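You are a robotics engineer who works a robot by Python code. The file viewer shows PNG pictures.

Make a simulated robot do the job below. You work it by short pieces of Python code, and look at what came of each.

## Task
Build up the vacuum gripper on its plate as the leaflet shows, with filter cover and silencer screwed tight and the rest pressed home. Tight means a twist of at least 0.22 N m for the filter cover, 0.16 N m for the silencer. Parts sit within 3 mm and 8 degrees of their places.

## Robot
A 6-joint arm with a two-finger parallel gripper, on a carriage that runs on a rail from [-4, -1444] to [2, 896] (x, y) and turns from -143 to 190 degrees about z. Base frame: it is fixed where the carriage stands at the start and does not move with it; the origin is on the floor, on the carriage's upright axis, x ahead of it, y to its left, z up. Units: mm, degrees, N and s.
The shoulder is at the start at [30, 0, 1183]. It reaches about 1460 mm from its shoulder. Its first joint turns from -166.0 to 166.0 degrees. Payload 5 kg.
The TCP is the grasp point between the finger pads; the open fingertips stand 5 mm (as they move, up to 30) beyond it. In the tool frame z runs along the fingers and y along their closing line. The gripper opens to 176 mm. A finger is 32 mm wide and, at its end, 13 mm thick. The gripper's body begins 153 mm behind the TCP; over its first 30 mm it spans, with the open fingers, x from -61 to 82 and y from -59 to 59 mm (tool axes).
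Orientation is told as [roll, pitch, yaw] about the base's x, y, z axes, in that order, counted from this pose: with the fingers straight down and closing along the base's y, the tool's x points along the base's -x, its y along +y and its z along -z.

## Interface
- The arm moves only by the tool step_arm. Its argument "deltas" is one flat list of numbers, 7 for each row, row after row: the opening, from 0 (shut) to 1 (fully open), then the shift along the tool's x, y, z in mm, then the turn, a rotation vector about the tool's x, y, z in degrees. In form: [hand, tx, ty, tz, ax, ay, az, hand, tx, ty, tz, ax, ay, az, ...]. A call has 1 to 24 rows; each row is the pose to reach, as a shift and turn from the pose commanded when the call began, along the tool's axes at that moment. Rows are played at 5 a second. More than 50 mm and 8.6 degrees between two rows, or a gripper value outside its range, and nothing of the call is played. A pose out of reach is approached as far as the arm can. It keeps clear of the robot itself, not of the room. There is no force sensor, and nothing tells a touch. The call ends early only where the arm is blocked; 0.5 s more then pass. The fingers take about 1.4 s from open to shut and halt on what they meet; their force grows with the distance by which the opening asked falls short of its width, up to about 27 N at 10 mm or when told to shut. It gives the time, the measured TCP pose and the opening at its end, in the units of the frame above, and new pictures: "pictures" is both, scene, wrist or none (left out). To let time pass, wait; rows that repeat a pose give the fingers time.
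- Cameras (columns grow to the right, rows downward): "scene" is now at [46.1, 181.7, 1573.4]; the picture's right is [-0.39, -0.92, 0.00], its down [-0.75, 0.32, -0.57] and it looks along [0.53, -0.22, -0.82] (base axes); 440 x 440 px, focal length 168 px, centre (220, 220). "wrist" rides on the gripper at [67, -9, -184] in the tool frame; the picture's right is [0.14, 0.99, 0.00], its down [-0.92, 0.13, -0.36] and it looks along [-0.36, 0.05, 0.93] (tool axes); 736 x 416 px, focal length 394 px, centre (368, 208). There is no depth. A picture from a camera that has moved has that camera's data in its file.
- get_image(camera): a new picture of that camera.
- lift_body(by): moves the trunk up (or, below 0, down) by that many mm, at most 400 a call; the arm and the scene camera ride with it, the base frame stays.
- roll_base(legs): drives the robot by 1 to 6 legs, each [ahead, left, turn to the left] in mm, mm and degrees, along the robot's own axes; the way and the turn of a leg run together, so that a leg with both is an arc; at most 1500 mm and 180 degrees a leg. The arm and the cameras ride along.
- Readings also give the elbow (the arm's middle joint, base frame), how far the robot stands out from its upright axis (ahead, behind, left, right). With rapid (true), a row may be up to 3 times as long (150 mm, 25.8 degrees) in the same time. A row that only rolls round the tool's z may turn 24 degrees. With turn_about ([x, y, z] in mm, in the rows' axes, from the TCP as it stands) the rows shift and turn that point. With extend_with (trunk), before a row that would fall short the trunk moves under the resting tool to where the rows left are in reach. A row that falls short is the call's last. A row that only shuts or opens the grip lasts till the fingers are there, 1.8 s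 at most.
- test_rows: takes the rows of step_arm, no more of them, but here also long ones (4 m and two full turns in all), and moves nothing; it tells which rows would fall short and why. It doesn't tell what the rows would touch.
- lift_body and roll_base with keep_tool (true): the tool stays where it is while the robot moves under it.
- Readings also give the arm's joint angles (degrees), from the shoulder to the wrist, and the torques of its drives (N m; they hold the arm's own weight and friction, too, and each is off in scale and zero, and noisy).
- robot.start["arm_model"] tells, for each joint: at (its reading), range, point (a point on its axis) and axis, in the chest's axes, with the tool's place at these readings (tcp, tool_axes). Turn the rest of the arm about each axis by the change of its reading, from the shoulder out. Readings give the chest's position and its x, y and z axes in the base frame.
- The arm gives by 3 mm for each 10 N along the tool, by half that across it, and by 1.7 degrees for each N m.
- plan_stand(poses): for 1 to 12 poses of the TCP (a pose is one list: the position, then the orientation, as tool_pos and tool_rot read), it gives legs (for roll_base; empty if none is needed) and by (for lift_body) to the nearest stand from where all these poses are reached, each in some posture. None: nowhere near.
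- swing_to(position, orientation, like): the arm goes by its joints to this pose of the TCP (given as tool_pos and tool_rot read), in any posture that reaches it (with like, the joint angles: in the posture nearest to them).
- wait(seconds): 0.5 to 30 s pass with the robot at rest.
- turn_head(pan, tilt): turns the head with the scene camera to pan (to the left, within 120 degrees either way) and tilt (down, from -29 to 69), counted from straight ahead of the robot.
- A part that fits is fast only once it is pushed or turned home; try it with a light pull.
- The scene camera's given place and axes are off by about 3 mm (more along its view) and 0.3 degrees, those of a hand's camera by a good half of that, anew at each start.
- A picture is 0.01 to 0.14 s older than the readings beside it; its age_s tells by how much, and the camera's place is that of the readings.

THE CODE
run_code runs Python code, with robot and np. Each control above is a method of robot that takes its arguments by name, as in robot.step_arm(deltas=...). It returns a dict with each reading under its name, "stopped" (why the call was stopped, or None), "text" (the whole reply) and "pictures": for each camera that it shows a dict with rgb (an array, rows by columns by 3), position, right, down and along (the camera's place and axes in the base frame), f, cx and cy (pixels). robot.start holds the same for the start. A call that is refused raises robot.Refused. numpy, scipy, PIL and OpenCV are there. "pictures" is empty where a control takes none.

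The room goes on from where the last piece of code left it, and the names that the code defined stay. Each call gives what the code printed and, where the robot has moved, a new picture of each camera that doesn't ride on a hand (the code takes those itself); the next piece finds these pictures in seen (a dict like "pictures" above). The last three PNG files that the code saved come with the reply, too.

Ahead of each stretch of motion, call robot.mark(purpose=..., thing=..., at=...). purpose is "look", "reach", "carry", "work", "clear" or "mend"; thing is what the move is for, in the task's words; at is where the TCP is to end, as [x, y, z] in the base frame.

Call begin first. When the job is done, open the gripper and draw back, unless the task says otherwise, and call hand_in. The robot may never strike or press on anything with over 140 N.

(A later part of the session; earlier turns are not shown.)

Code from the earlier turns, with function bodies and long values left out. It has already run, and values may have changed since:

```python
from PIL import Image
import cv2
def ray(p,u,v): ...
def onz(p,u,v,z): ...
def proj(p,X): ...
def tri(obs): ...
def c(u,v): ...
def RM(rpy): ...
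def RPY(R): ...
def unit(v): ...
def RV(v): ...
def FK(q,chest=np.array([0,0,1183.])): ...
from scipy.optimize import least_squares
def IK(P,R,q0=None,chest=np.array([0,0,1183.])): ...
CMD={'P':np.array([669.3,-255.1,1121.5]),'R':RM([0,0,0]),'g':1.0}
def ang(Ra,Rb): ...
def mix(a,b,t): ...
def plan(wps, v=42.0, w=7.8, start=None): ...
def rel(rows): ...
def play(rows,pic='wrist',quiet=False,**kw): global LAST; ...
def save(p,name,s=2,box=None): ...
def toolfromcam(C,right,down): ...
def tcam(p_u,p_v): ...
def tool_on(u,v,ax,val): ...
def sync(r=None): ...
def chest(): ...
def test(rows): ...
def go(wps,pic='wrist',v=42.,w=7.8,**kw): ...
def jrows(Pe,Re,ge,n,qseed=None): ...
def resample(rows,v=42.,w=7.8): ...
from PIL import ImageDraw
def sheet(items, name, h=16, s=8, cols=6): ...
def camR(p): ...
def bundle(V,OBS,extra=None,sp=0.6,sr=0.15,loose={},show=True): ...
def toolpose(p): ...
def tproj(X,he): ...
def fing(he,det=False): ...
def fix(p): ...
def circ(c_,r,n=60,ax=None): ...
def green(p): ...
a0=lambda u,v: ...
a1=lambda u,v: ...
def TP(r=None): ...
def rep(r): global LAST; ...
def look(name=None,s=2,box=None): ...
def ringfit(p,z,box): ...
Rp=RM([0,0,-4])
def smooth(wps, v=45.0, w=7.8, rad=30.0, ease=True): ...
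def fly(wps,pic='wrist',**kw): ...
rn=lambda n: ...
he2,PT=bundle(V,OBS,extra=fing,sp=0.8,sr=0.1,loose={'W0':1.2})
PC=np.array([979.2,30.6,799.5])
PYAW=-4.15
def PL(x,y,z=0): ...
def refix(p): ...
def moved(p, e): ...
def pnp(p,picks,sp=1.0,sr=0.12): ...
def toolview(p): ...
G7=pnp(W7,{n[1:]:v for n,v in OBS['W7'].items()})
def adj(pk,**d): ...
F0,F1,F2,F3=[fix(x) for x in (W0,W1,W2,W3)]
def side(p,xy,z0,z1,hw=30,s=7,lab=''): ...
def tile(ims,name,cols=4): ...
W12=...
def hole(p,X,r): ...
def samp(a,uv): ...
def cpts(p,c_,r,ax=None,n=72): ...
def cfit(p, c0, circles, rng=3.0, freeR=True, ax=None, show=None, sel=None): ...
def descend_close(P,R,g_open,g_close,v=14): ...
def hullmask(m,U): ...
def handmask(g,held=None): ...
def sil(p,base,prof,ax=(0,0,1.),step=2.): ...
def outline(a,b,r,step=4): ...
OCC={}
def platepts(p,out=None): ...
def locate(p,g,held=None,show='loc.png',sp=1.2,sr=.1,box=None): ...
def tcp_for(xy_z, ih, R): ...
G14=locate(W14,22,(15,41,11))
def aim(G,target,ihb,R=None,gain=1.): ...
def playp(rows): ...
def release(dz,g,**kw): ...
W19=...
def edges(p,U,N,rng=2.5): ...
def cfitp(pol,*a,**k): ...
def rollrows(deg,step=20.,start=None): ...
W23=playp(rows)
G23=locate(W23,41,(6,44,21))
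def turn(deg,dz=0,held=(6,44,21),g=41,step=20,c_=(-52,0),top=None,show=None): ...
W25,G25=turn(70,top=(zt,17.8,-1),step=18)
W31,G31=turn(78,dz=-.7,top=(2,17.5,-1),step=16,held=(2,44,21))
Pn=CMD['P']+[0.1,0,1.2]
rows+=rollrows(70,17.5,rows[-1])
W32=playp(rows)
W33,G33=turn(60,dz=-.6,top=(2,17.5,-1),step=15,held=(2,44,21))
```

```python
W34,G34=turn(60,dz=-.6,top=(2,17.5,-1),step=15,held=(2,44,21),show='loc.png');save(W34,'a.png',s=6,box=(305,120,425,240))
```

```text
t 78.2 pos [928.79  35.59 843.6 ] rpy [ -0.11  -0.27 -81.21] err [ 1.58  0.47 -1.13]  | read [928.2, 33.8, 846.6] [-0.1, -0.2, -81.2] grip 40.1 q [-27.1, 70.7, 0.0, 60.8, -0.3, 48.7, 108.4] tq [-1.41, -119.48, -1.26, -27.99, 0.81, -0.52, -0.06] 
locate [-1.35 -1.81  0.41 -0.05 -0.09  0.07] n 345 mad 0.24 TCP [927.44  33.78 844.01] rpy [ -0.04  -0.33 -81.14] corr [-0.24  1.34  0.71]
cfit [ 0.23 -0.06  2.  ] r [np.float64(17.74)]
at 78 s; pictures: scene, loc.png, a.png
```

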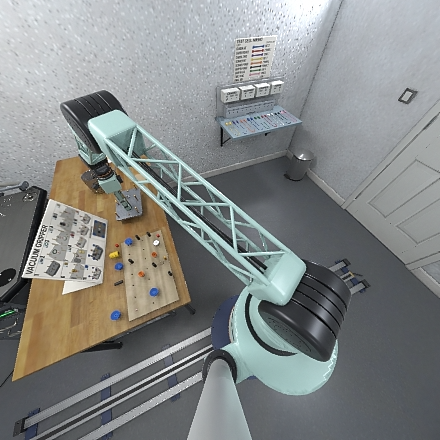

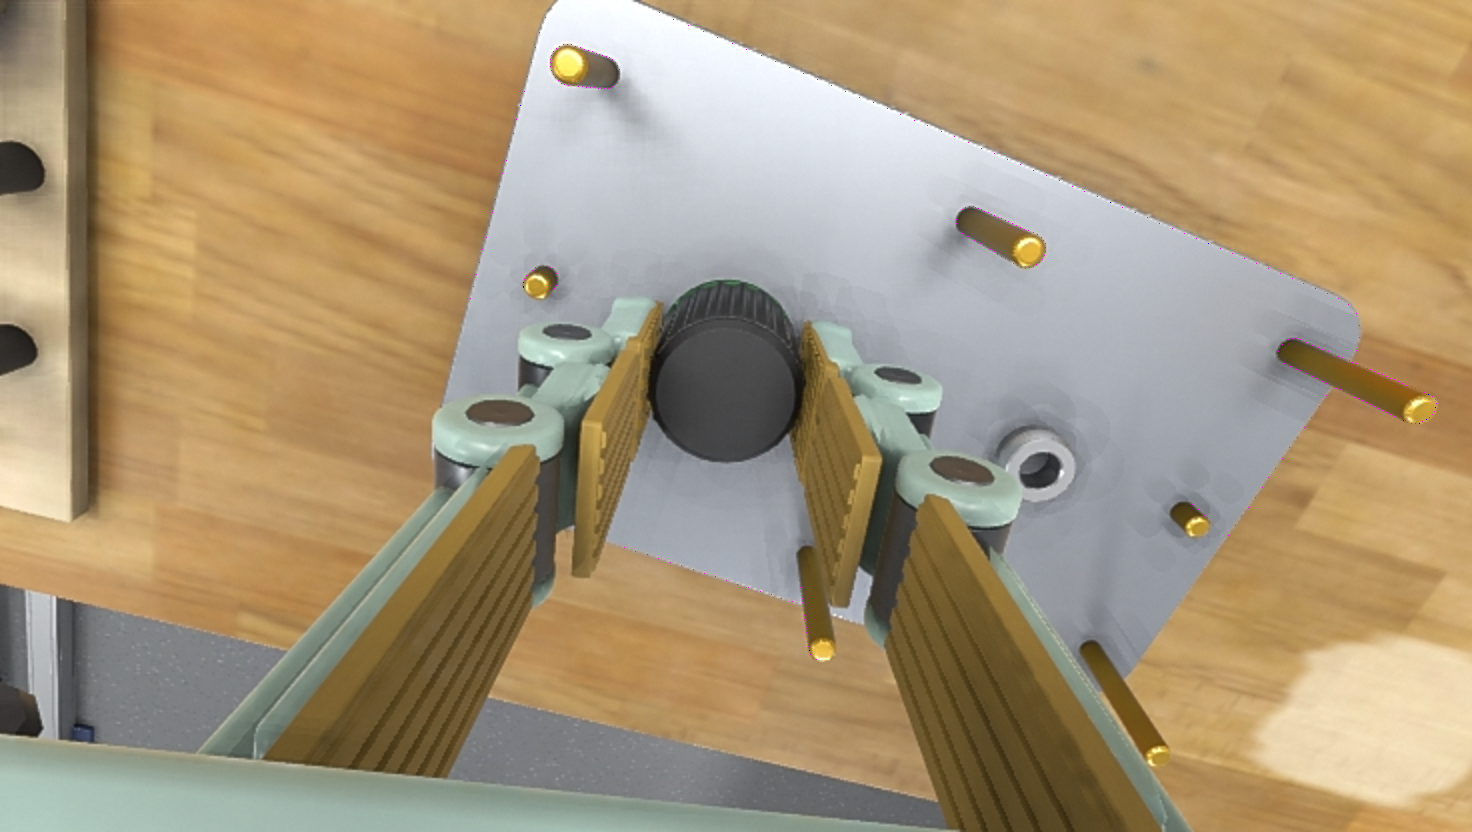

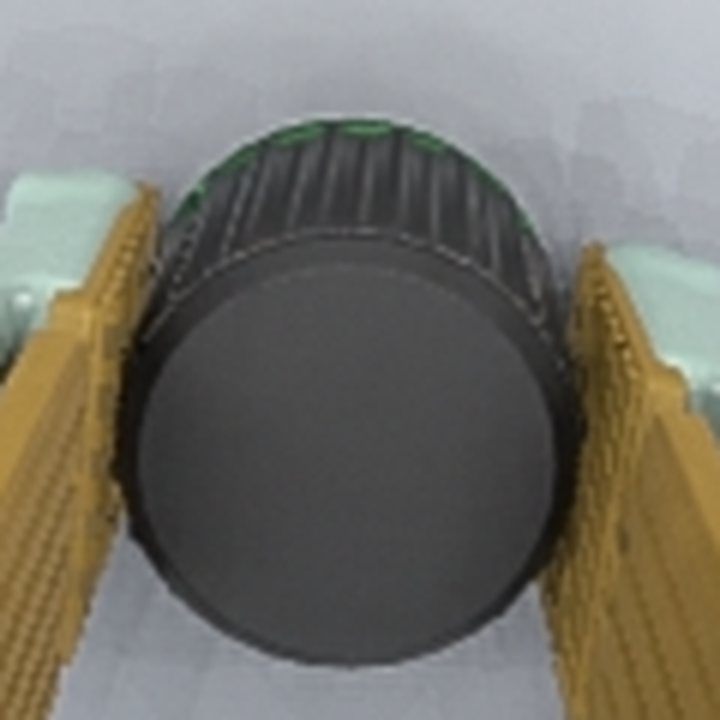

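```python
W35,G35=turn(60,dz=-.5,top=(2,17.5,-1),step=15,held=(2,44,21));save(W35,'a.png',s=6,box=(305,120,425,240))
```

```text
t 79.6 pos [928.74  34.04 842.99] rpy [   0.1    -0.32 -141.24] err [ 1.53 -1.08 -1.23]  | read [927.1, 33.9, 845.1] [0.0, -0.2, -141.1] grip 40.1 q [-27.1, 70.7, 0.0, 60.8, -0.2, 48.7, 168.4] tq [0.0, -117.72, -1.54, -28.67, 0.08, -1.14, -0.07] 
locate [-1.77  0.04  0.91 -0.05  0.04  0.13] n 317 mad 0.24 TCP [926.96  34.08 843.9 ] rpy [   0.12   -0.38 -141.11] corr [0.24 1.04 0.32]
cfit [0.14 0.04 2.  ] r [np.float64(17.71)]
at 80 s; pictures: scene, a.png
```

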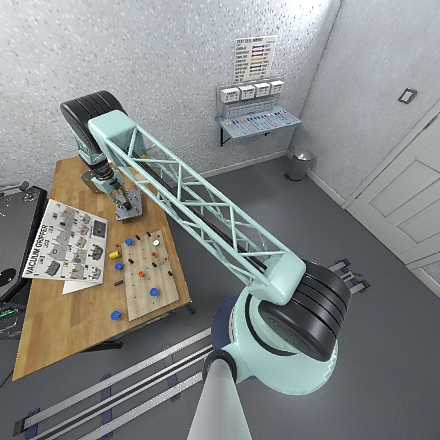

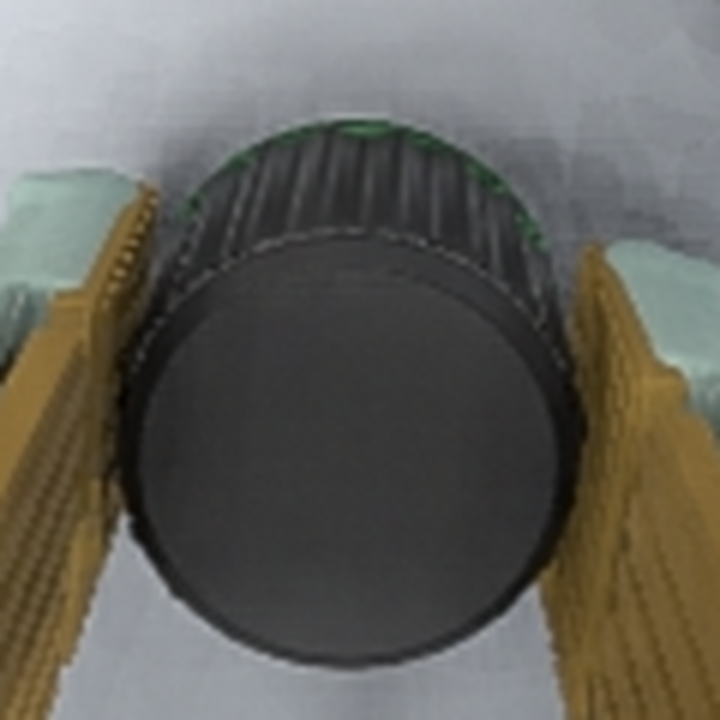

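```python
import io,contextlib
def quiet(f,*a,**k):
    with contextlib.redirect_stdout(io.StringIO()): return f(*a,**k)
def axisz(G,c_,xy):
    # height at which the ray through c_ passes the upright axis at xy; and the miss across
    o=G['position'];d=np.array(c_)-o;h=unit(np.r_[d[:2],0]);t=((np.array(xy)-o)@h)/(d@h);return (o+d*t)[2],float(np.cross(h,np.array(xy)-o)[2])
for n,tn in zip(range(21,36),[0,0,90,210,280,332,332,432,498,573,651,721,781,841,901]):
    G=globals()['G%d'%n];zc=G['P'][2]-(2 if n>21 else 3)
    c_=quiet(cfitp,-1,G,PL(-52,0,zc-799.5),[(0,17.55)],freeR=False,rng=4)
    print(n,tn,'tcp z %.2f'%G['P'][2],'top z, miss',np.round(axisz(G,c_,PL(-52,0,0)),2))
sheet([(globals()['G%d'%n],363,160,str(n)) for n in (26,31,35,24,33,25,34,30)],'a.png',h=30,s=8,cols=4)
```

```text
21 0 tcp z 860.68 top z, miss [855.92  -0.23]
22 0 tcp z 849.38 top z, miss [846.7   -0.08]
23 90 tcp z 849.36 top z, miss [847.08  -0.01]
24 210 tcp z 848.37 top z, miss [845.45  -0.07]
25 280 tcp z 848.20 top z, miss [845.25  -0.06]
26 332 tcp z 847.95 top z, miss [845.14  -0.01]
27 332 tcp z 847.40 top z, miss [845.54  -0.02]
28 432 tcp z 847.00 top z, miss [845.53  -0.19]
29 498 tcp z 846.14 top z, miss [844.91  -0.02]
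30 573 tcp z 845.37 top z, miss [843.92  -0.07]
31 651 tcp z 845.64 top z, miss [843.96   0.02]
32 721 tcp z 845.14 top z, miss [844.31  -0.  ]
33 781 tcp z 844.50 top z, miss [843.55  -0.06]
34 841 tcp z 844.01 top z, miss [842.95   0.09]
35 901 tcp z 843.90 top z, miss [842.79   0.01]
at 80 s; pictures: a.png
```

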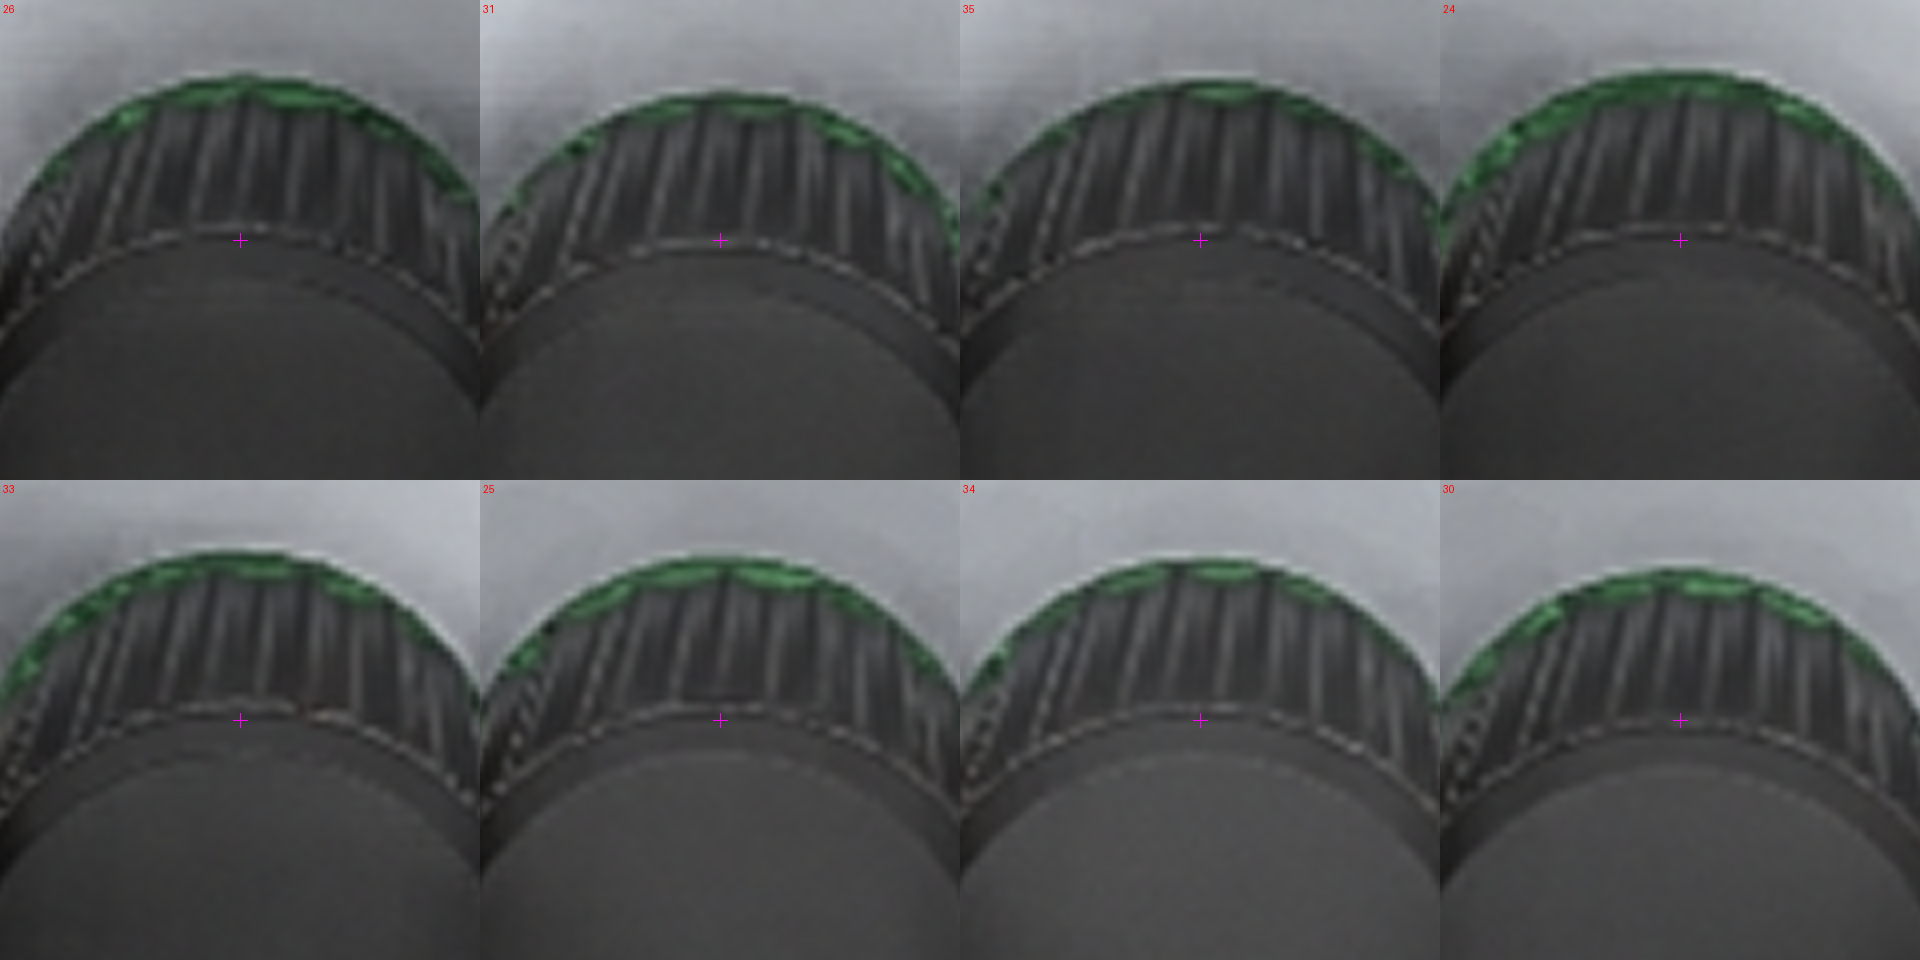

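```python
Pn=CMD['P']+[0.1,0,1.2]
rows=plan([(Pn,None,52)]);rows+=rollrows(-330,23.6,rows[-1]);rows+=plan([(Pn,None,34.5)],start=rows[-1])
W36=playp(rows)
rows=plan([(Pn+[0,0,-1.2],None)]);rows+=rollrows(97,19.5,rows[-1])
W37=playp(rows);G37=locate(W37,41,(2,44,21),show=None);cfitp(-1,toolview(W37),[0,0,2],[(0,17.5)]);sheet([(W36,363,175,'36'),(W37,363,175,'37')],'a.png',h=50,s=5)
```

```text
t 84.7 pos [928.18  34.6  843.45] rpy [  -0.2    -0.15 -170.99] err [ 0.88 -0.52 -1.97]  | read [926.7, 33.8, 844.3] [-0.2, -0.2, -170.9] grip 40.1 q [-27.0, 70.7, 0.0, 60.9, 0.3, 48.5, -162.2] tq [0.74, -123.49, -1.46, -29.36, -0.13, -0.59, 0.04] 
t 86.5 pos [927.88  33.38 841.83] rpy [-0.17 -0.39 92.19] err [ 0.57 -1.74 -2.39]  | read [926.8, 34.0, 843.9] [-0.2, -0.3, 92.2] grip 40.1 q [-27.0, 70.6, 0.0, 61.3, 0.3, 48.0, -65.4] tq [0.79, -123.39, -1.36, -28.9, -0.23, -0.66, -0.01] 
locate [-0.68  0.98  0.87  0.01  0.04  0.04] n 285 mad 0.19 TCP [927.19  34.36 842.7 ] rpy [-0.13 -0.41 92.22] corr [0.11 0.76 1.52]
cfit [-0.89  0.    2.  ] r [np.float64(17.71)]
at 86 s; pictures: scene, a.png
```

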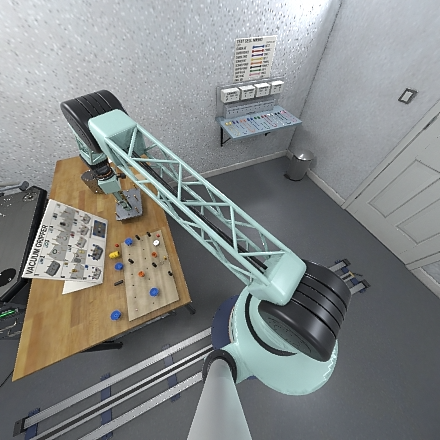

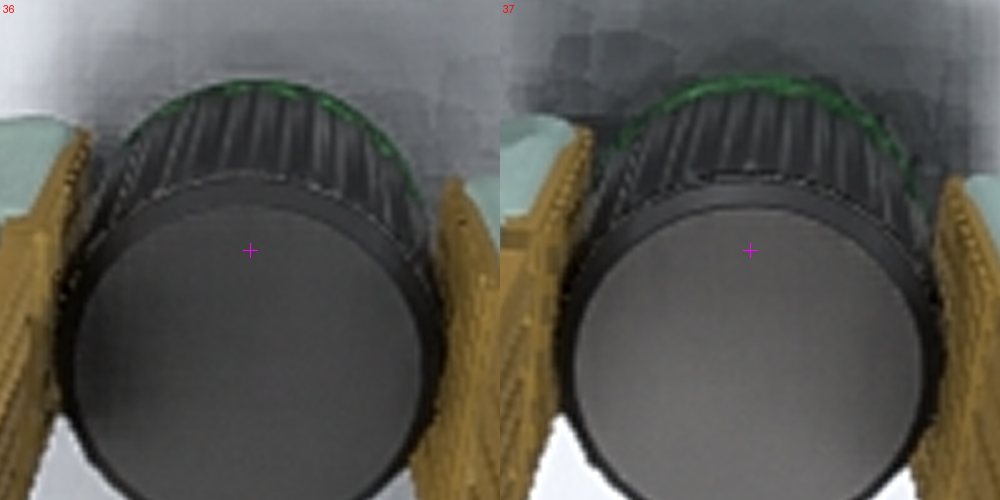

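```python
def ribs(W,zs=(12,18,24,30,36),r=20.3):
    tv=toolview(W);t=np.radians(np.linspace(-60,60,600));z=np.linspace(4,46,100)
    X=np.stack([r*np.cos(t)[None]+0*z[:,None],r*np.sin(t)[None]+0*z[:,None],z[:,None]+0*t[None]],-1)
    uv=proj(tv,X).astype(np.float32)-.5;a=cv2.remap(W['rgb'],uv[...,0],uv[...,1],cv2.INTER_CUBIC).astype(float)
    m=np.median(a[30:70]);return Image.fromarray(np.clip(a/m*110,0,255).astype(np.uint8))
tile([ribs(globals()['W%d'%n]) for n in (28,29,30,31,32,33,34,35,36,37)],'a.png',cols=1)
```

```text
at 86 s; pictures: a.png
```

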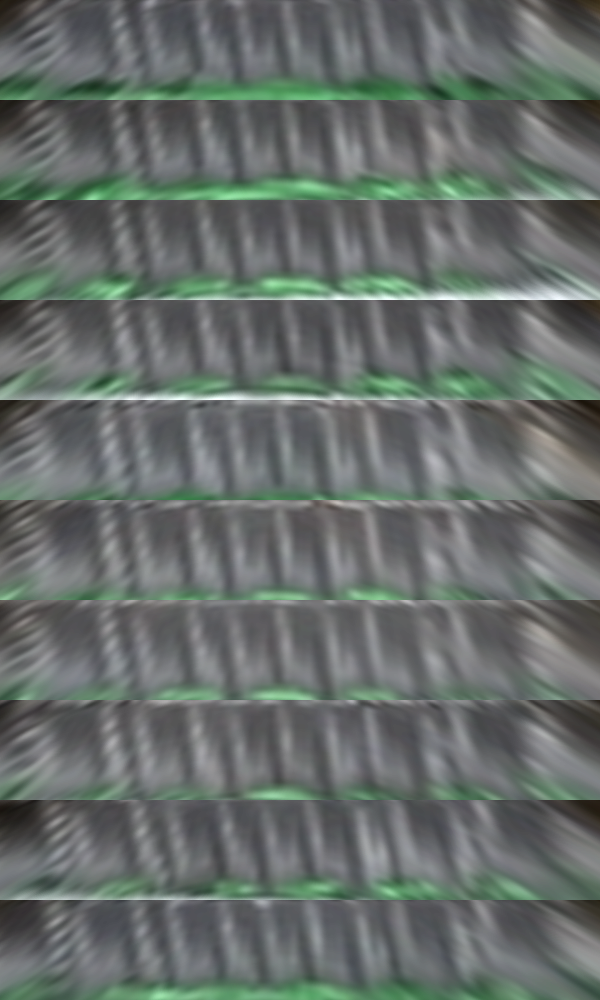

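```python
def topz(G):
    c_=quiet(cfitp,-1,G,PL(-52,0,G['P'][2]-1-799.5),[(0,17.55)],freeR=False,rng=4);print('top z',axisz(G,c_,PL(-52,0,0)))
topz(G37)
W38,G38=turn(81,dz=-.5,step=16.5,held=(0,44,21));topz(G38);tile([ribs(W37),ribs(W38)],'a.png',cols=1)
```

```text
top z (np.float64(843.2024286653481), -0.035050700542035074)
t 88.1 pos [927.48  35.02 841.96] rpy [ 0.09 -0.29 11.24] err [ 0.18 -0.1  -1.76]  | read [927.7, 34.6, 843.8] [0.2, -0.1, 11.2] grip 40.5 q [-27.0, 70.7, 0.0, 61.1, 0.2, 48.0, 15.7] tq [1.57, -119.18, -1.26, -29.57, 0.23, -0.54, -0.07] 
locate [-0.29 -0.69 -0.1   0.06  0.04 -0.  ] n 228 mad 0.22 TCP [927.19  34.33 841.86] rpy [ 0.16 -0.26 11.23] corr [0.12 0.79 1.86]
top z (np.float64(842.3305783292252), -0.013904502878990144)
at 88 s; pictures: scene, a.png
```

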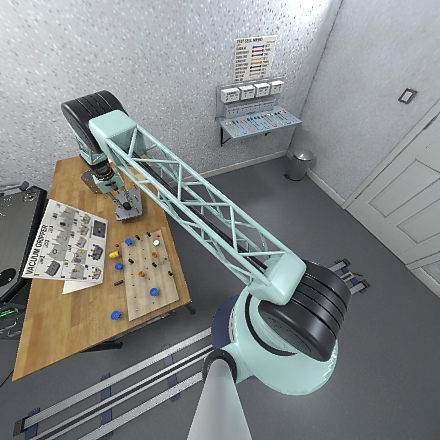

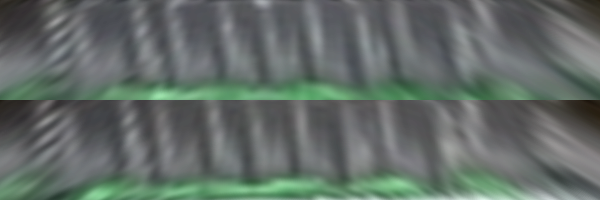

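```python
rows=plan([(CMD['P']+[0,0,-.5],None,25)]);rows+=rollrows(25,8.4,rows[-1])
W39=playp(rows);G39=locate(W39,41,(0,44,21),show=None);topz(G39);tile([ribs(W37),ribs(W38),ribs(W39)],'a.png',cols=1)
```

```text
t 89.7 pos [928.16  34.69 841.29] rpy [  0.15   0.03 -13.47] err [ 0.85 -0.43 -1.93]  | read [927.6, 34.7, 843.5] [0.2, 0.1, -13.5] grip 41.2 q [-27.0, 70.7, 0.0, 61.0, 0.3, 48.3, 40.4] tq [1.19, -122.58, -1.51, -29.09, 0.0, -0.45, 0.07] 
locate [-1.   -0.31  0.19  0.03 -0.07  0.01] n 241 mad 0.21 TCP [927.16  34.37 841.48] rpy [  0.19  -0.03 -13.47] corr [0.14 0.75 1.74]
top z (np.float64(841.9884257314095), -0.08023021041358191)
at 90 s; pictures: scene, a.png
```

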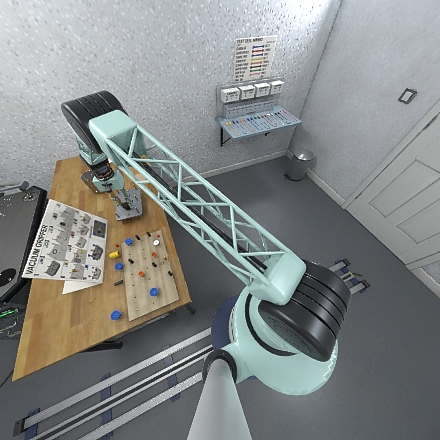

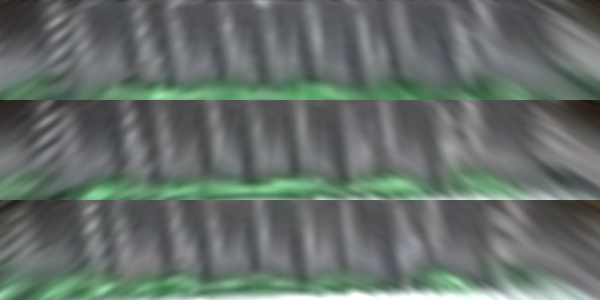

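```python
del OCC['filter'];OCC['cover']=((-52,0),[(0,21),(42,21)])
tile([Image.fromarray(F0['rgb'][95:185,610:720]).resize((770,630),Image.BICUBIC),Image.fromarray(W23['rgb'][326:416,555:665]).resize((770,630),Image.BICUBIC),Image.fromarray(F3['rgb'][315:405,565:675]).resize((770,630),Image.BICUBIC),Image.fromarray(W19['rgb'][170:260,95:205]).resize((770,630),Image.BICUBIC)],'a.png',cols=2)
def topview(p,x0,x1,y0,y1,z,s=5):
    xs=x1-(np.arange(int((x1-x0)*s))+.5)/s;ys=y1-(np.arange(int((y1-y0)*s))+.5)/s
    X=np.stack([xs[:,None]+0*ys[None],ys[None]+0*xs[:,None],np.full((len(xs),len(ys)),float(z))],-1)
    uv=proj(p,X).astype(np.float32)-.5;im=Image.fromarray(cv2.remap(p['rgb'],uv[...,0],uv[...,1],cv2.INTER_CUBIC));d=ImageDraw.Draw(im)
    for x in range(int(np.ceil(x0/10))*10,int(x1),10):
        d.text((1,(x1-x)*s-5),str(x),fill=(255,0,0))
        for y in range(int(np.ceil(y0/10))*10,int(y1),10): d.rectangle([(y1-y)*s-.5,(x1-x)*s-.5,(y1-y)*s+.5,(x1-x)*s+.5],fill=(255,0,255))
    for y in range(int(np.ceil(y0/10))*10,int(y1),10): d.text(((y1-y)*s-8,1),str(y),fill=(255,0,0))
    return im
tile([topview(F0,600,680,115,205,762),topview(G23,600,680,115,205,762),topview(F2,600,680,115,205,762),topview(F3,405,485,115,205,755),topview(W19,405,485,115,205,755),topview(F1,600,680,115,205,762)],'b.png',cols=3)
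tv=toolview(W12)
for uv in [(589,336),(875,373),(530,416),(932,467)]:
    o,d=ray(tv,uv[0]/2,uv[1]/2);print([o+d*(x-o[0])/d[0] for x in (16,20)])
```

```text
[array([ 16.  , -33.42, -13.63]), array([ 20.  , -31.44, -26.77])]
[array([ 16.  ,  33.1 , -13.14]), array([ 20.  ,  30.07, -26.32])]
[array([ 16.  , -34.73, -63.89]), array([ 20.  , -32.65, -73.24])]
[array([ 16.  ,  34.58, -64.06]), array([ 20.  ,  31.43, -73.4 ])]
at 90 s; pictures: a.png, b.png
```

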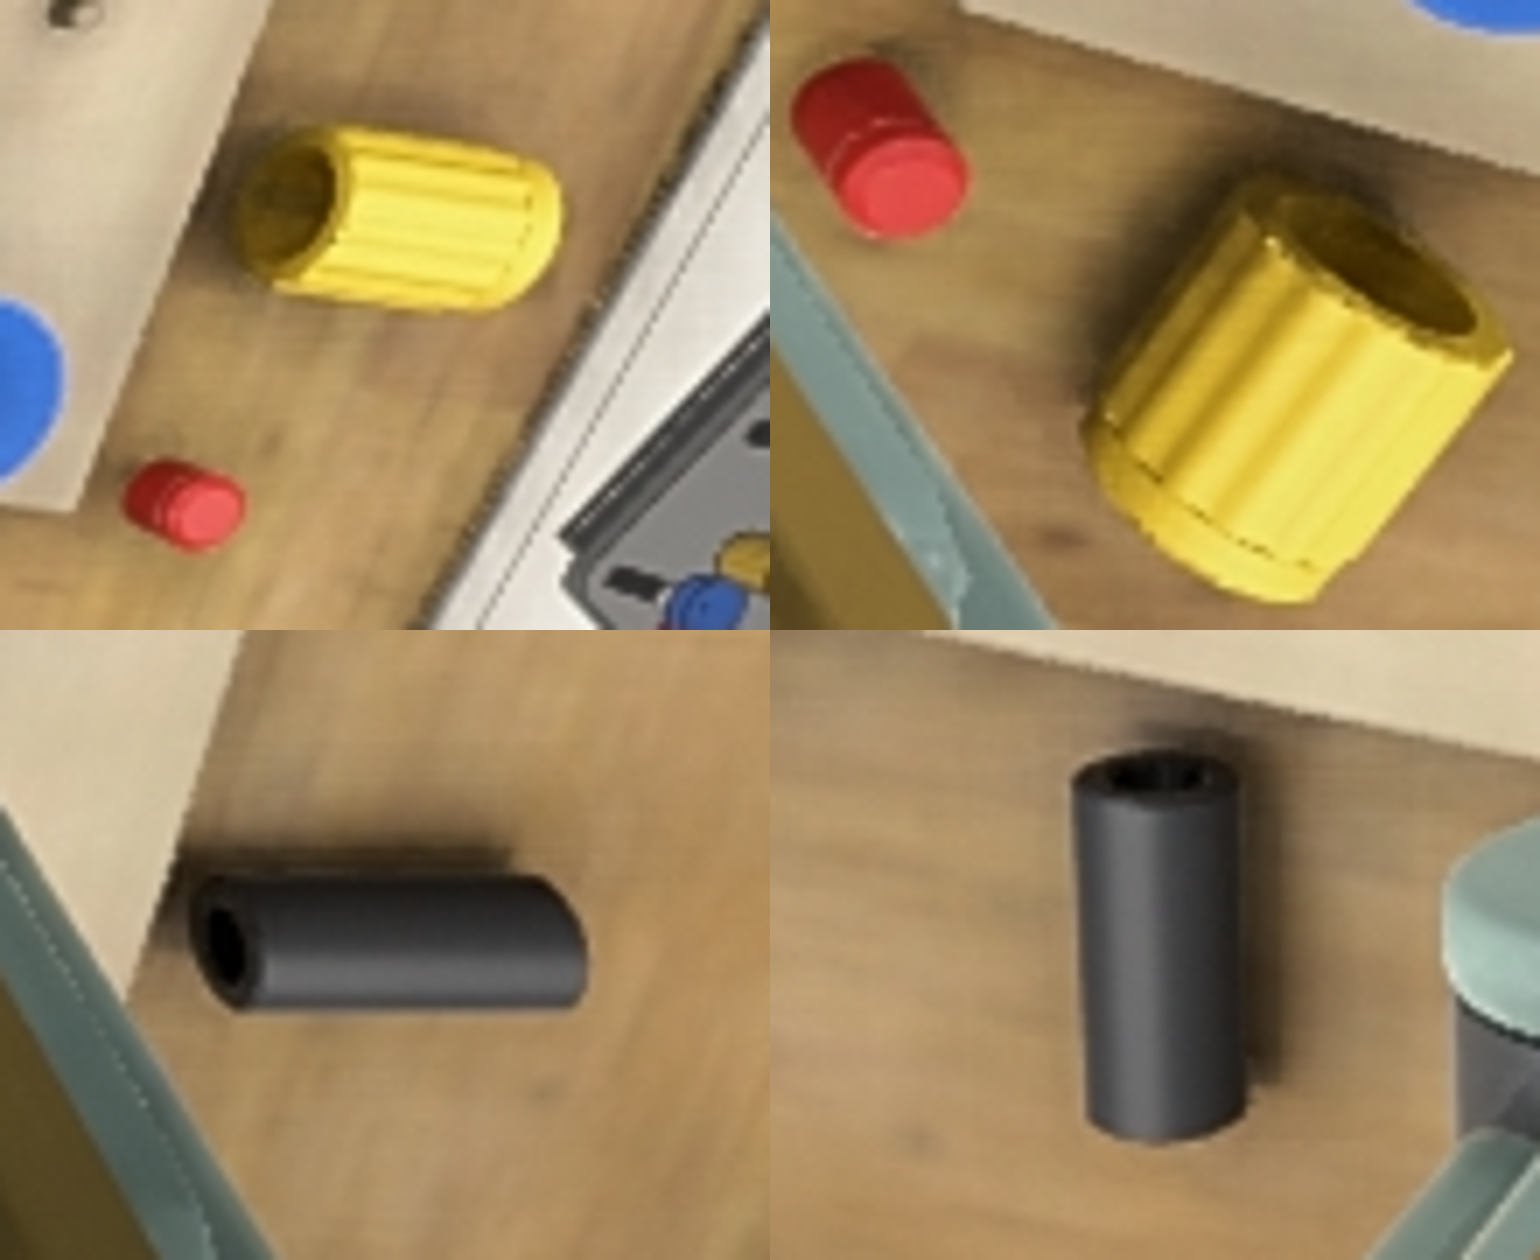

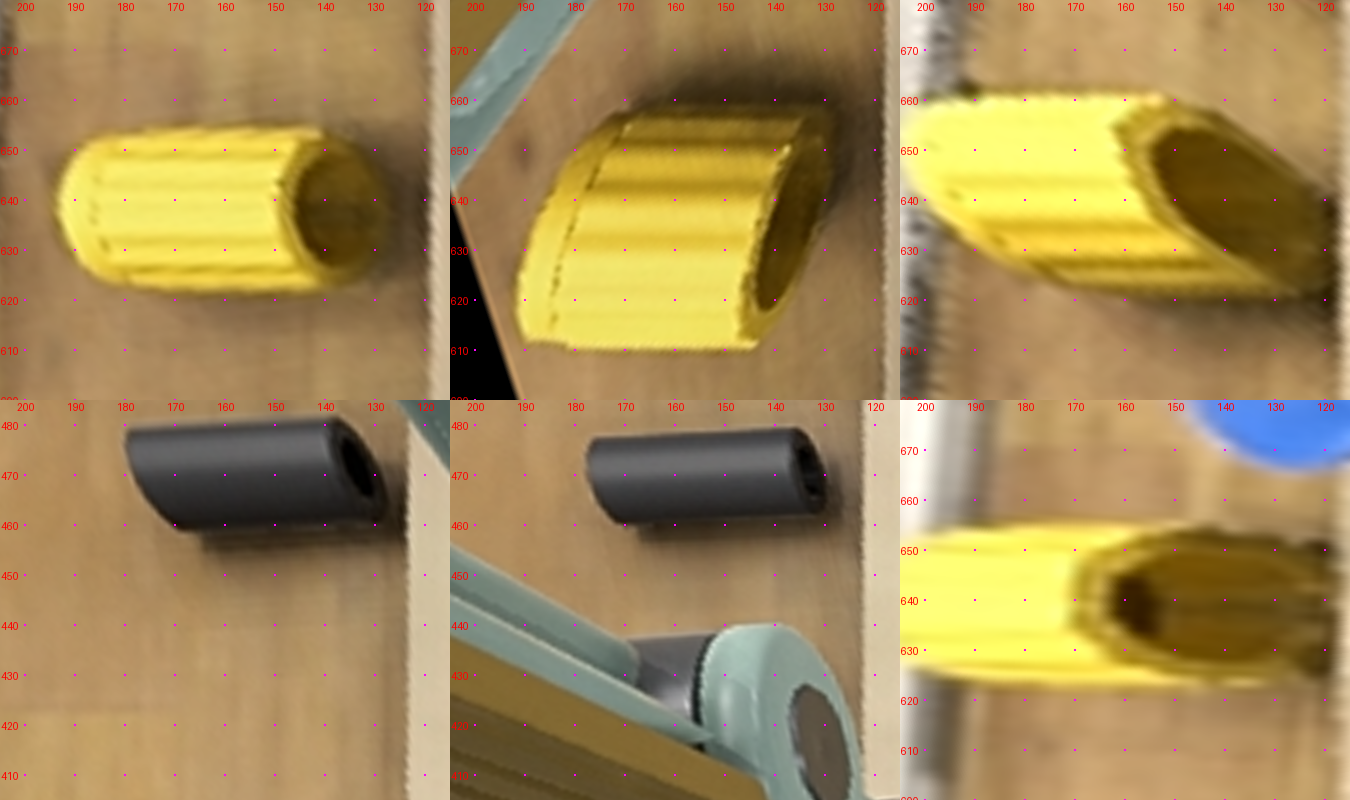

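```python
def Rax(z,x):
    z=unit(z);x=unit(np.array(x)-z*(np.array(x)@z));return np.stack([x,np.cross(z,x),z],1)
def IKs(P,R,ch):
    out=[]
    for s5,s6,s7 in ((0,45,0),(80,80,0),(-80,80,0),(80,80,150),(80,80,-150),(-80,80,150),(-80,80,-150),(0,45,150),(0,45,-150)):
        az=-np.degrees(np.arctan2(P[1]-ch[1],P[0]));q,ok=IK(np.array(P,float),R,q0=[az,60,0,100,s5,s6,s7],chest=ch)
        if ok and not any(np.allclose(q,o,atol=1) for o in out): out.append(q)
    return [o.round(0).tolist() for o in out]
Rpick=Rax([0,-np.sin(np.radians(10)),-np.cos(np.radians(10))],[0,1,0])
for ys in (130,-200):
    ch=np.array([0,ys,1283.]);print('stand',ys)
    print(' pick',IKs([638.5,165,778],Rpick,ch))
    for az in (90,60,40):
        Rset=RV([0,0,az-90])@RV([90,0,0])@Rpick;print(' set',az,IKs([780,-115,780],Rset,ch))
    for P in ([499,-106,850],[456,27,850],[402,-112,850],[1093,82,920],[1085,-37,920],[1093,82,830]): print(' ',P,*IK(np.array(P),Rp,chest=ch))
    print(' F',IKs([469,145,767],Rax([0,1,-1],[0,-1,0]),ch),IKs([469,145,767],Rax([0,1,-1],[0,1,0]),ch))
```

```text
stand 130
 pick [[-9.0, 59.0, 0.0, 122.0, 92.0, -10.0, 7.0]]
 set 90 [[37.0, 93.0, 0.0, 54.0, 53.0, 101.0, 27.0], [37.0, 93.0, 0.0, 54.0, -127.0, -101.0, -153.0]]
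 set 60 [[42.0, 85.0, 0.0, 83.0, 76.0, 83.0, 11.0], [42.0, 85.0, 0.0, 83.0, -104.0, -83.0, -169.0]]
 set 40 [[42.0, 84.0, 0.0, 99.0, 98.0, 80.0, -2.0]]
  [499, -106, 850] [ 26.71  51.14   0.   135.42   0.    -6.56 -22.7 ] True
  [456, 27, 850] [ 13.59  52.35   0.   145.77   0.   -18.12  -9.58] True
  [402, -112, 850] [ 33.04  52.21   0.   145.12   0.   -17.32 -29.03] True
  [1093, 82, 920] [ 2.59 71.85  0.   47.28  0.   60.88  1.42] True
  [1085, -37, 920] [ 9.   72.39  0.   45.95  0.   61.67 -4.99] True
  [1093, 82, 830] [ 2.59 77.53  0.   45.18  0.   57.29  1.42] True
 F [[27.0, 71.0, 0.0, 132.0, -92.0, -39.0, -32.0], [27.0, 71.0, 0.0, 132.0, 88.0, 39.0, 148.0]] [[27.0, 71.0, 0.0, 132.0, 88.0, 39.0, -32.0], [27.0, 71.0, 0.0, 132.0, -92.0, -39.0, 148.0]]
stand -200
 pick [[-35.0, 61.0, 0.0, 106.0, -24.0, 20.0, 148.0], [-35.0, 61.0, 0.0, 106.0, 156.0, -20.0, -32.0]]
 set 90 [[18.0, 85.0, 0.0, 83.0, 70.0, 84.0, 11.0], [18.0, 85.0, 0.0, 83.0, -110.0, -84.0, -169.0]]
 set 60 [[19.0, 84.0, 0.0, 106.0, 103.0, 82.0, -9.0], [19.0, 84.0, 0.0, 106.0, -77.0, -82.0, 171.0]]
 set 40 [[14.0, 85.0, 0.0, 117.0, 127.0, 93.0, -18.0], [14.0, 85.0, 0.0, 117.0, -53.0, -93.0, 162.0]]
  [499, -106, 850] [-11.33  51.52   0.   141.02   0.   -12.53  15.34] True
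  [456, 27, 850] [-28.05  51.46   0.   140.5    0.   -11.95  32.06] True
  [402, -112, 850] [-13.31  54.59   0.   152.38   0.   -26.96  17.32] False
  [1093, 82, 920] [-14.86  77.63   0.    33.21   0.    69.17  18.86] True
  [1085, -37, 920] [-8.78 72.31  0.   46.15  0.   61.54 12.78] True
  [1093, 82, 830] [-14.86  83.69   0.    29.86   0.    66.45  18.86] True
 F [[-14.0, 72.0, 0.0, 136.0, -55.0, -57.0, -33.0], [-14.0, 72.0, 0.0, 136.0, 125.0, 57.0, 147.0]] [[-14.0, 72.0, 0.0, 136.0, 125.0, 57.0, -33.0], [-14.0, 72.0, 0.0, 136.0, -55.0, -57.0, 147.0]]
at 90 s; pictures: none, as the robot has not moved
```

```python
robot.mark(purpose='clear',thing='filter cover',at=(CMD['P']+[0,0,60]).tolist())
release(0,54)
robot.mark(purpose='reach',thing='bronze insert',at=[499,-106.3,802.5])
W40=fly([(CMD['P']+[0,0,62],None,54),([860,15,915],Rp,40),([540,-100,880],Rp,22),([499,-106.3,850],Rp,22)])
r=robot.roll_base(legs=[[0,553,0]],keep_tool=True);print(r['text']);LAST=r
W41=look('w.png')
```

```text
t 93.5 pos [ 501.42 -107.46  848.39] rpy [ 0.19 -0.31 -4.04] err [ 2.42 -1.16 -1.61]  | read [499.5, -107.1, 850.9] [0.3, -0.1, -4.0] grip 21.6 q [-34.0, 51.3, 0.0, 130.3, -0.1, -1.8, 38.1] tq [1.09, -85.06, -1.55, -13.3, -0.1, -0.63, -0.1] 
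clock: 104.6
tool_pos: [496.9, -126.8, 849.2]
tool_rot: [0.3, 0.0, -4.8]
grip_width: 21.6
joint angles: [26.6, 51.2, 0.0, 135.3, -1.6, -6.5, -21.1]
joint torques: [1.06, -83.46, -1.36, -11.78, -0.1, -0.4, -0.04]
elbow: [502.0, -132.7, 1654.0]
trunk travel left (down, up): [-250.0, 100.0]
robot x, y, heading: [1.1, 110.6, -0.9]
stands out: [607.0, 247.0, 1014.0, 1789.0]
chest position: [0.2, 114.1, 1283.6]
chest axes: [[0.9999, -0.0146, -0.0001], [0.0146, 0.9999, 0.0], [0.0001, 0.0, 1.0]]
head pan, tilt: [-23.2, 55.2]
look: pos [ 495.44 -127.79  848.97] rpy [ 0.1  -0.05 -4.89] err [ -3.56 -21.49  -1.03]
at 105 s; pictures: scene, w.png
```

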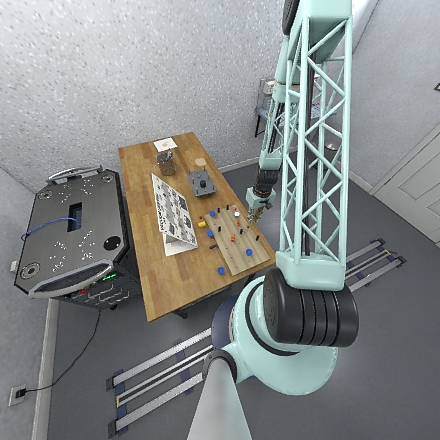

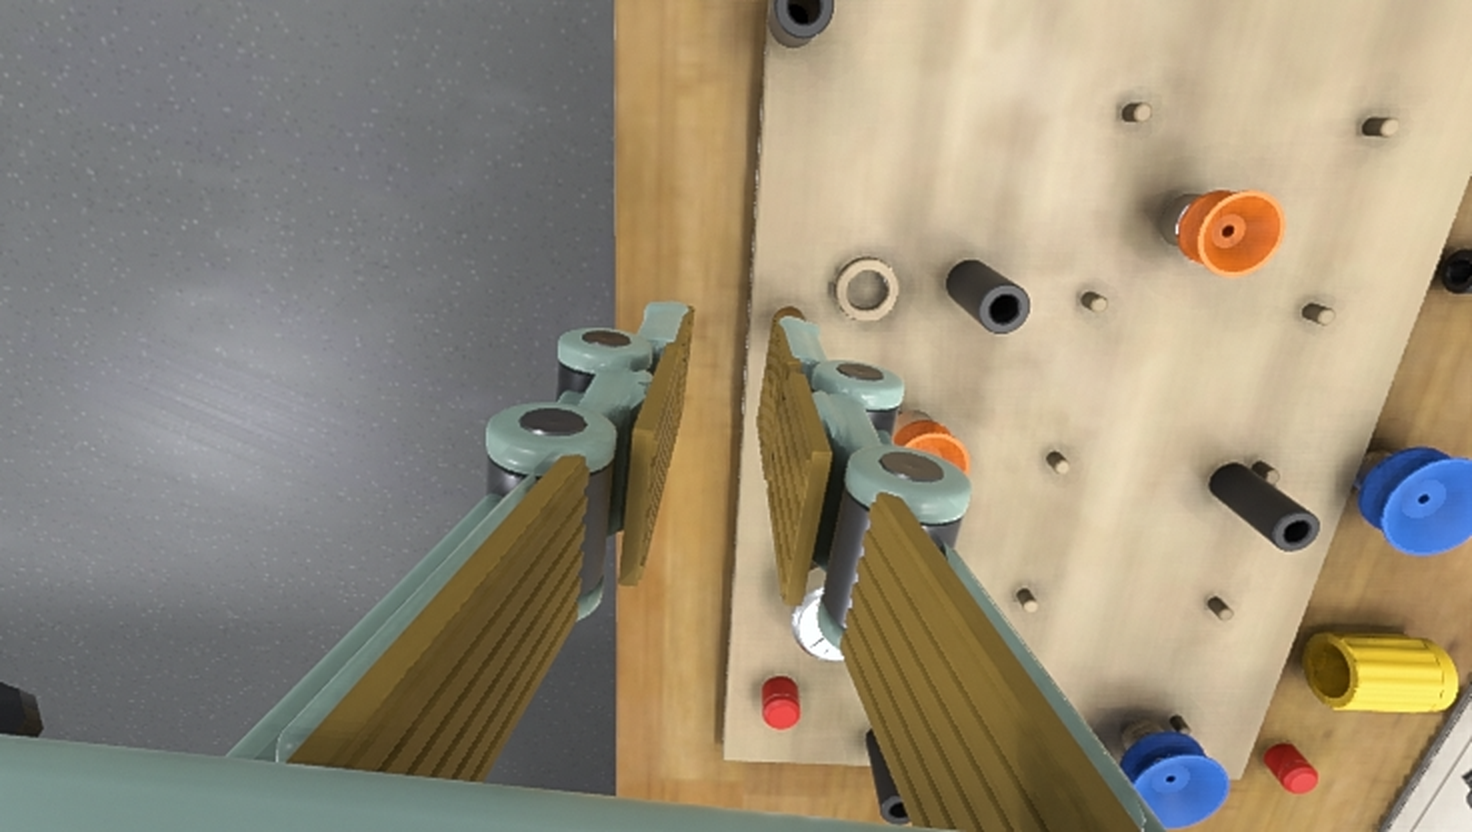

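```python
for n,uv in dict(sD=(1003,306),sC=(1298,531),b2=(1424,498),b1=(1171,778),sE=(803,10),red1=(782,712)).items(): print(n,onz(W41,uv[0]/2,uv[1]/2,PT[n][2])-PT[n])
print('or2',tri([(W41,1228/2,231/2),(W19,303/2,88.5/2)]),'red2',tri([(W41,1301/2,778/2),(G23,555+(902-770)/7,326+188/7)]))
CMD['P']=(W41['P']+np.array(LAST['tool_pos'])+[0,0,-1.5])/2;CMD['R']=RM([0.2,-0.05,-4.85])
W42=fly([([499,-106.3,824],Rp,22)],v=20)
sh=[];cb=cfitp(-1,W42,[499,-106.3,789],[(0,5.6)],show=sh,rng=4);cb2=cfitp(1,W42,cb,[(0,1.8)],show=sh,rng=2);sheet(sh,'a.png',h=25,s=10)
```

```text
sD [-2.34 -0.09  0.  ]
sC [-1.52  0.87  0.  ]
b2 [-1.89  0.21  0.  ]
b1 [-1.72  0.06  0.  ]
sE [-0.69  0.04  0.  ]
red1 [-3.08 -0.23  0.  ]
or2 (array([455.12,  26.84, 787.48]), [0.6868576430331993, 0.6868576430332898]) red2 (array([698.92, 144.43, 762.37]), [0.07634760644686936, 0.07634760644685121])
t 105.7 pos [ 498.22 -106.95  823.32] rpy [ 0.15  0.09 -3.84] err [-0.78 -0.65 -0.68]  | read [498.5, -108.1, 825.6] [0.2, 0.1, -3.8] grip 21.6 q [24.5, 53.9, 0.0, 135.4, -0.3, -9.2, -21.2] tq [0.6, -82.74, -1.3, -10.43, 0.04, -0.57, -0.15] 
cfit [ 496.63 -105.99  789.  ] r [np.float64(4.98)]
cfit [ 495.87 -106.53  789.  ] r [np.float64(2.83)]
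at 106 s; pictures: scene, a.png
```

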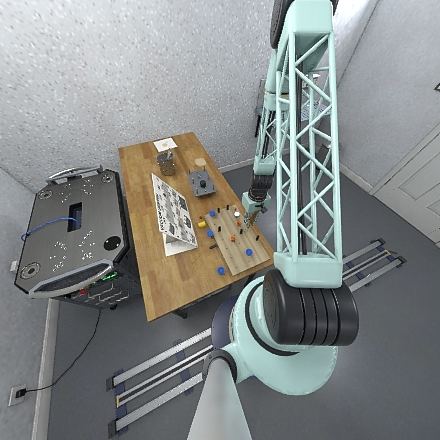

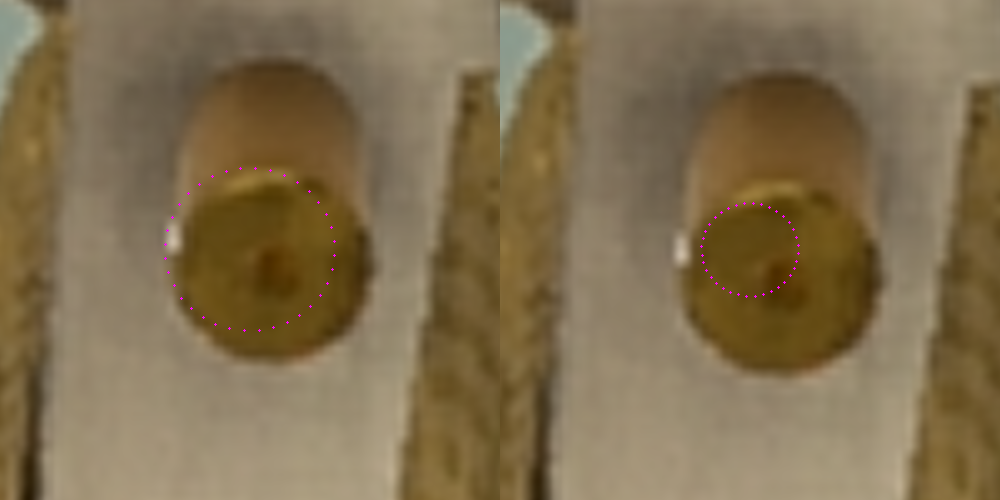

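```python
def sfit(p,base,prof,ax=(0,0,1.),tilt=False,mask=None,show=None,rng=4,dr=.15,keep=None,free='xy',lab=''):
    # silhouette fit of a turned part; base is the centre of its lower end
    base=np.array(base,float);A0=unit(ax);x=np.zeros(6)
    e1=unit(np.cross([0,1,0],A0)) if abs(A0[1])<.9 else unit(np.cross(A0,[0,0,1]));e2=np.cross(A0,e1)
    def tf(X,x):
        h=(X-base)@A0;rad=X-base-np.outer(h,A0);rn=np.linalg.norm(rad,axis=1,keepdims=True)
        return X+np.r_[x[:2],0]+x[5]*np.array([0,0,1.])+np.outer(h,e1*np.radians(x[2])+e2*np.radians(x[3]))+rad/np.maximum(rn,1e-6)*x[4]
    X,N=sil(p,base,prof,A0,step=1.5)
    for rg in (rng,rng*.6,1.5,1.2):
        U=proj(p,tf(X,x));off,g=edges(p,U,N,rg);E=U+N*off[:,None];w_=np.clip(g/20,0,1)*(g>5)
        if mask is not None: ui=np.clip(U,0,[735,415]).astype(int);w_=w_*(mask[ui[:,1],ui[:,0]]==0)
        if keep is not None: w_=w_*keep(N)
        def f(x):
            r_=((proj(p,tf(X,x))-E)*N).sum(1)*w_/.3
            return np.r_[np.sign(r_)*np.sqrt(np.log1p(r_**2)),x[:2]/5,x[2:4]/(2. if tilt else .01),x[4]/dr,x[5]/(2 if 'z' in free else .001)]
        x=least_squares(f,x).x
    b=base+np.r_[x[:2],x[5]];A=unit(A0+e1*np.radians(x[2])+e2*np.radians(x[3]));top=b+A*prof[-1][0]
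    print('sfit',lab,'base',b,'top',top,'dr %.2f'%x[4])
    U=proj(p,tf(X,x))
    if show is not None: show.append((p,*(U.min(0)+U.max(0))/2,lab,U[w_>.3]))
    return b,top
BZ=[(0,5.2),(.5,5.7),(28.5,5.7),(29,5.2)]
sh=[];b,t=sfit(W42,[497.5,-105.5,760],BZ,show=sh);b_,t_=sfit(W42,b,BZ,show=sh,tilt=True)
corr=CMD['P']-W42['P']
W43=descend_close(np.r_[b[:2],802.5]+corr,Rp,22,0)
zb=W43['P'][2]-760
vert=lambda N:abs(N[:,1])>.35
bi,ti=sfit(toolview(W43),[0,0,zb],BZ,ax=(0,0,-1),show=sh,keep=vert);sheet(sh,'a.png',h=25,s=10)
```

```text
sfit  base [ 497.93 -104.51  760.  ] top [ 497.93 -104.51  789.  ] dr 0.06
sfit  base [ 497.96 -104.53  760.  ] top [ 497.88 -104.52  789.  ] dr 0.08
t 107.4 pos [ 499.45 -104.57  802.96] rpy [ 0.03 -0.05 -4.02] err [ 0.75 -0.71 -0.21]  | read [498.4, -105.5, 805.6] [0.2, 0.1, -3.8] grip 11.9 q [24.2, 56.1, 0.0, 135.1, -0.5, -11.1, -20.6] tq [1.11, -85.39, -1.36, -10.0, -0.15, -0.44, -0.04] 
sfit  base [-0.15 -0.13 42.96] top [-0.15 -0.13 13.96] dr -0.03
at 107 s; pictures: scene, a.png
```

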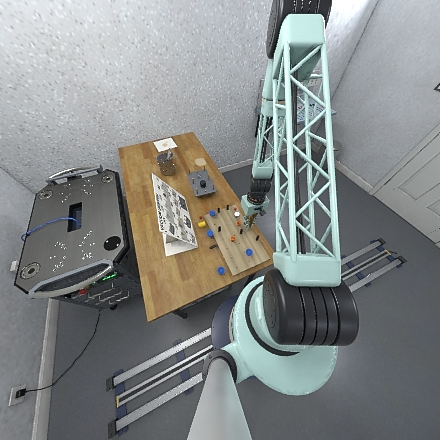

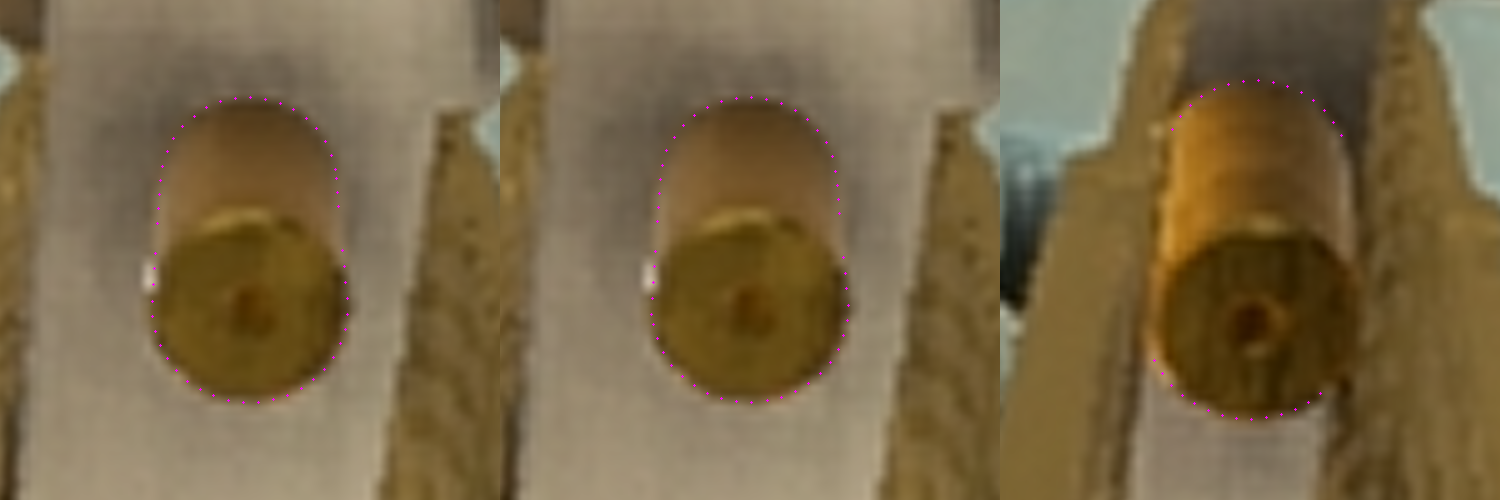

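```python
sh=[];Rpl=RV([0,0,PYAW])
for G in (G23,G34,G7,G14,G25):
    c_=quiet(cfitp,1,G,PL(51.5,0,11),[(0,6.3)],show=sh);cfitp(1,G,c_,[(0,6.3)]);print('  plate xy',Rpl.T@(c_-PC))
sh=[(s_[0],s_[1],s_[2],'',np.r_[s_[4],proj(s_[0],circ(PL(51.7,0,3),6.3,24))]) for s_ in sh]
sheet(sh,'a.png',h=28,s=7)
```

```text
cfit [1031.09   26.69  810.5 ] r [np.float64(6.61)]
  plate xy [52.04 -0.14 11.  ]
cfit [1030.7    26.92  810.5 ] r [np.float64(6.37)]
  plate xy [51.63  0.06 11.  ]
cfit [1030.66   26.9   810.5 ] r [np.float64(6.29)]
  plate xy [51.59  0.03 11.  ]
cfit [1030.77   26.85  810.5 ] r [np.float64(6.34)]
  plate xy [51.71 -0.01 11.  ]
cfit [1030.8    26.94  810.5 ] r [np.float64(6.37)]
  plate xy [51.73  0.09 11.  ]
at 107 s; pictures: a.png
```

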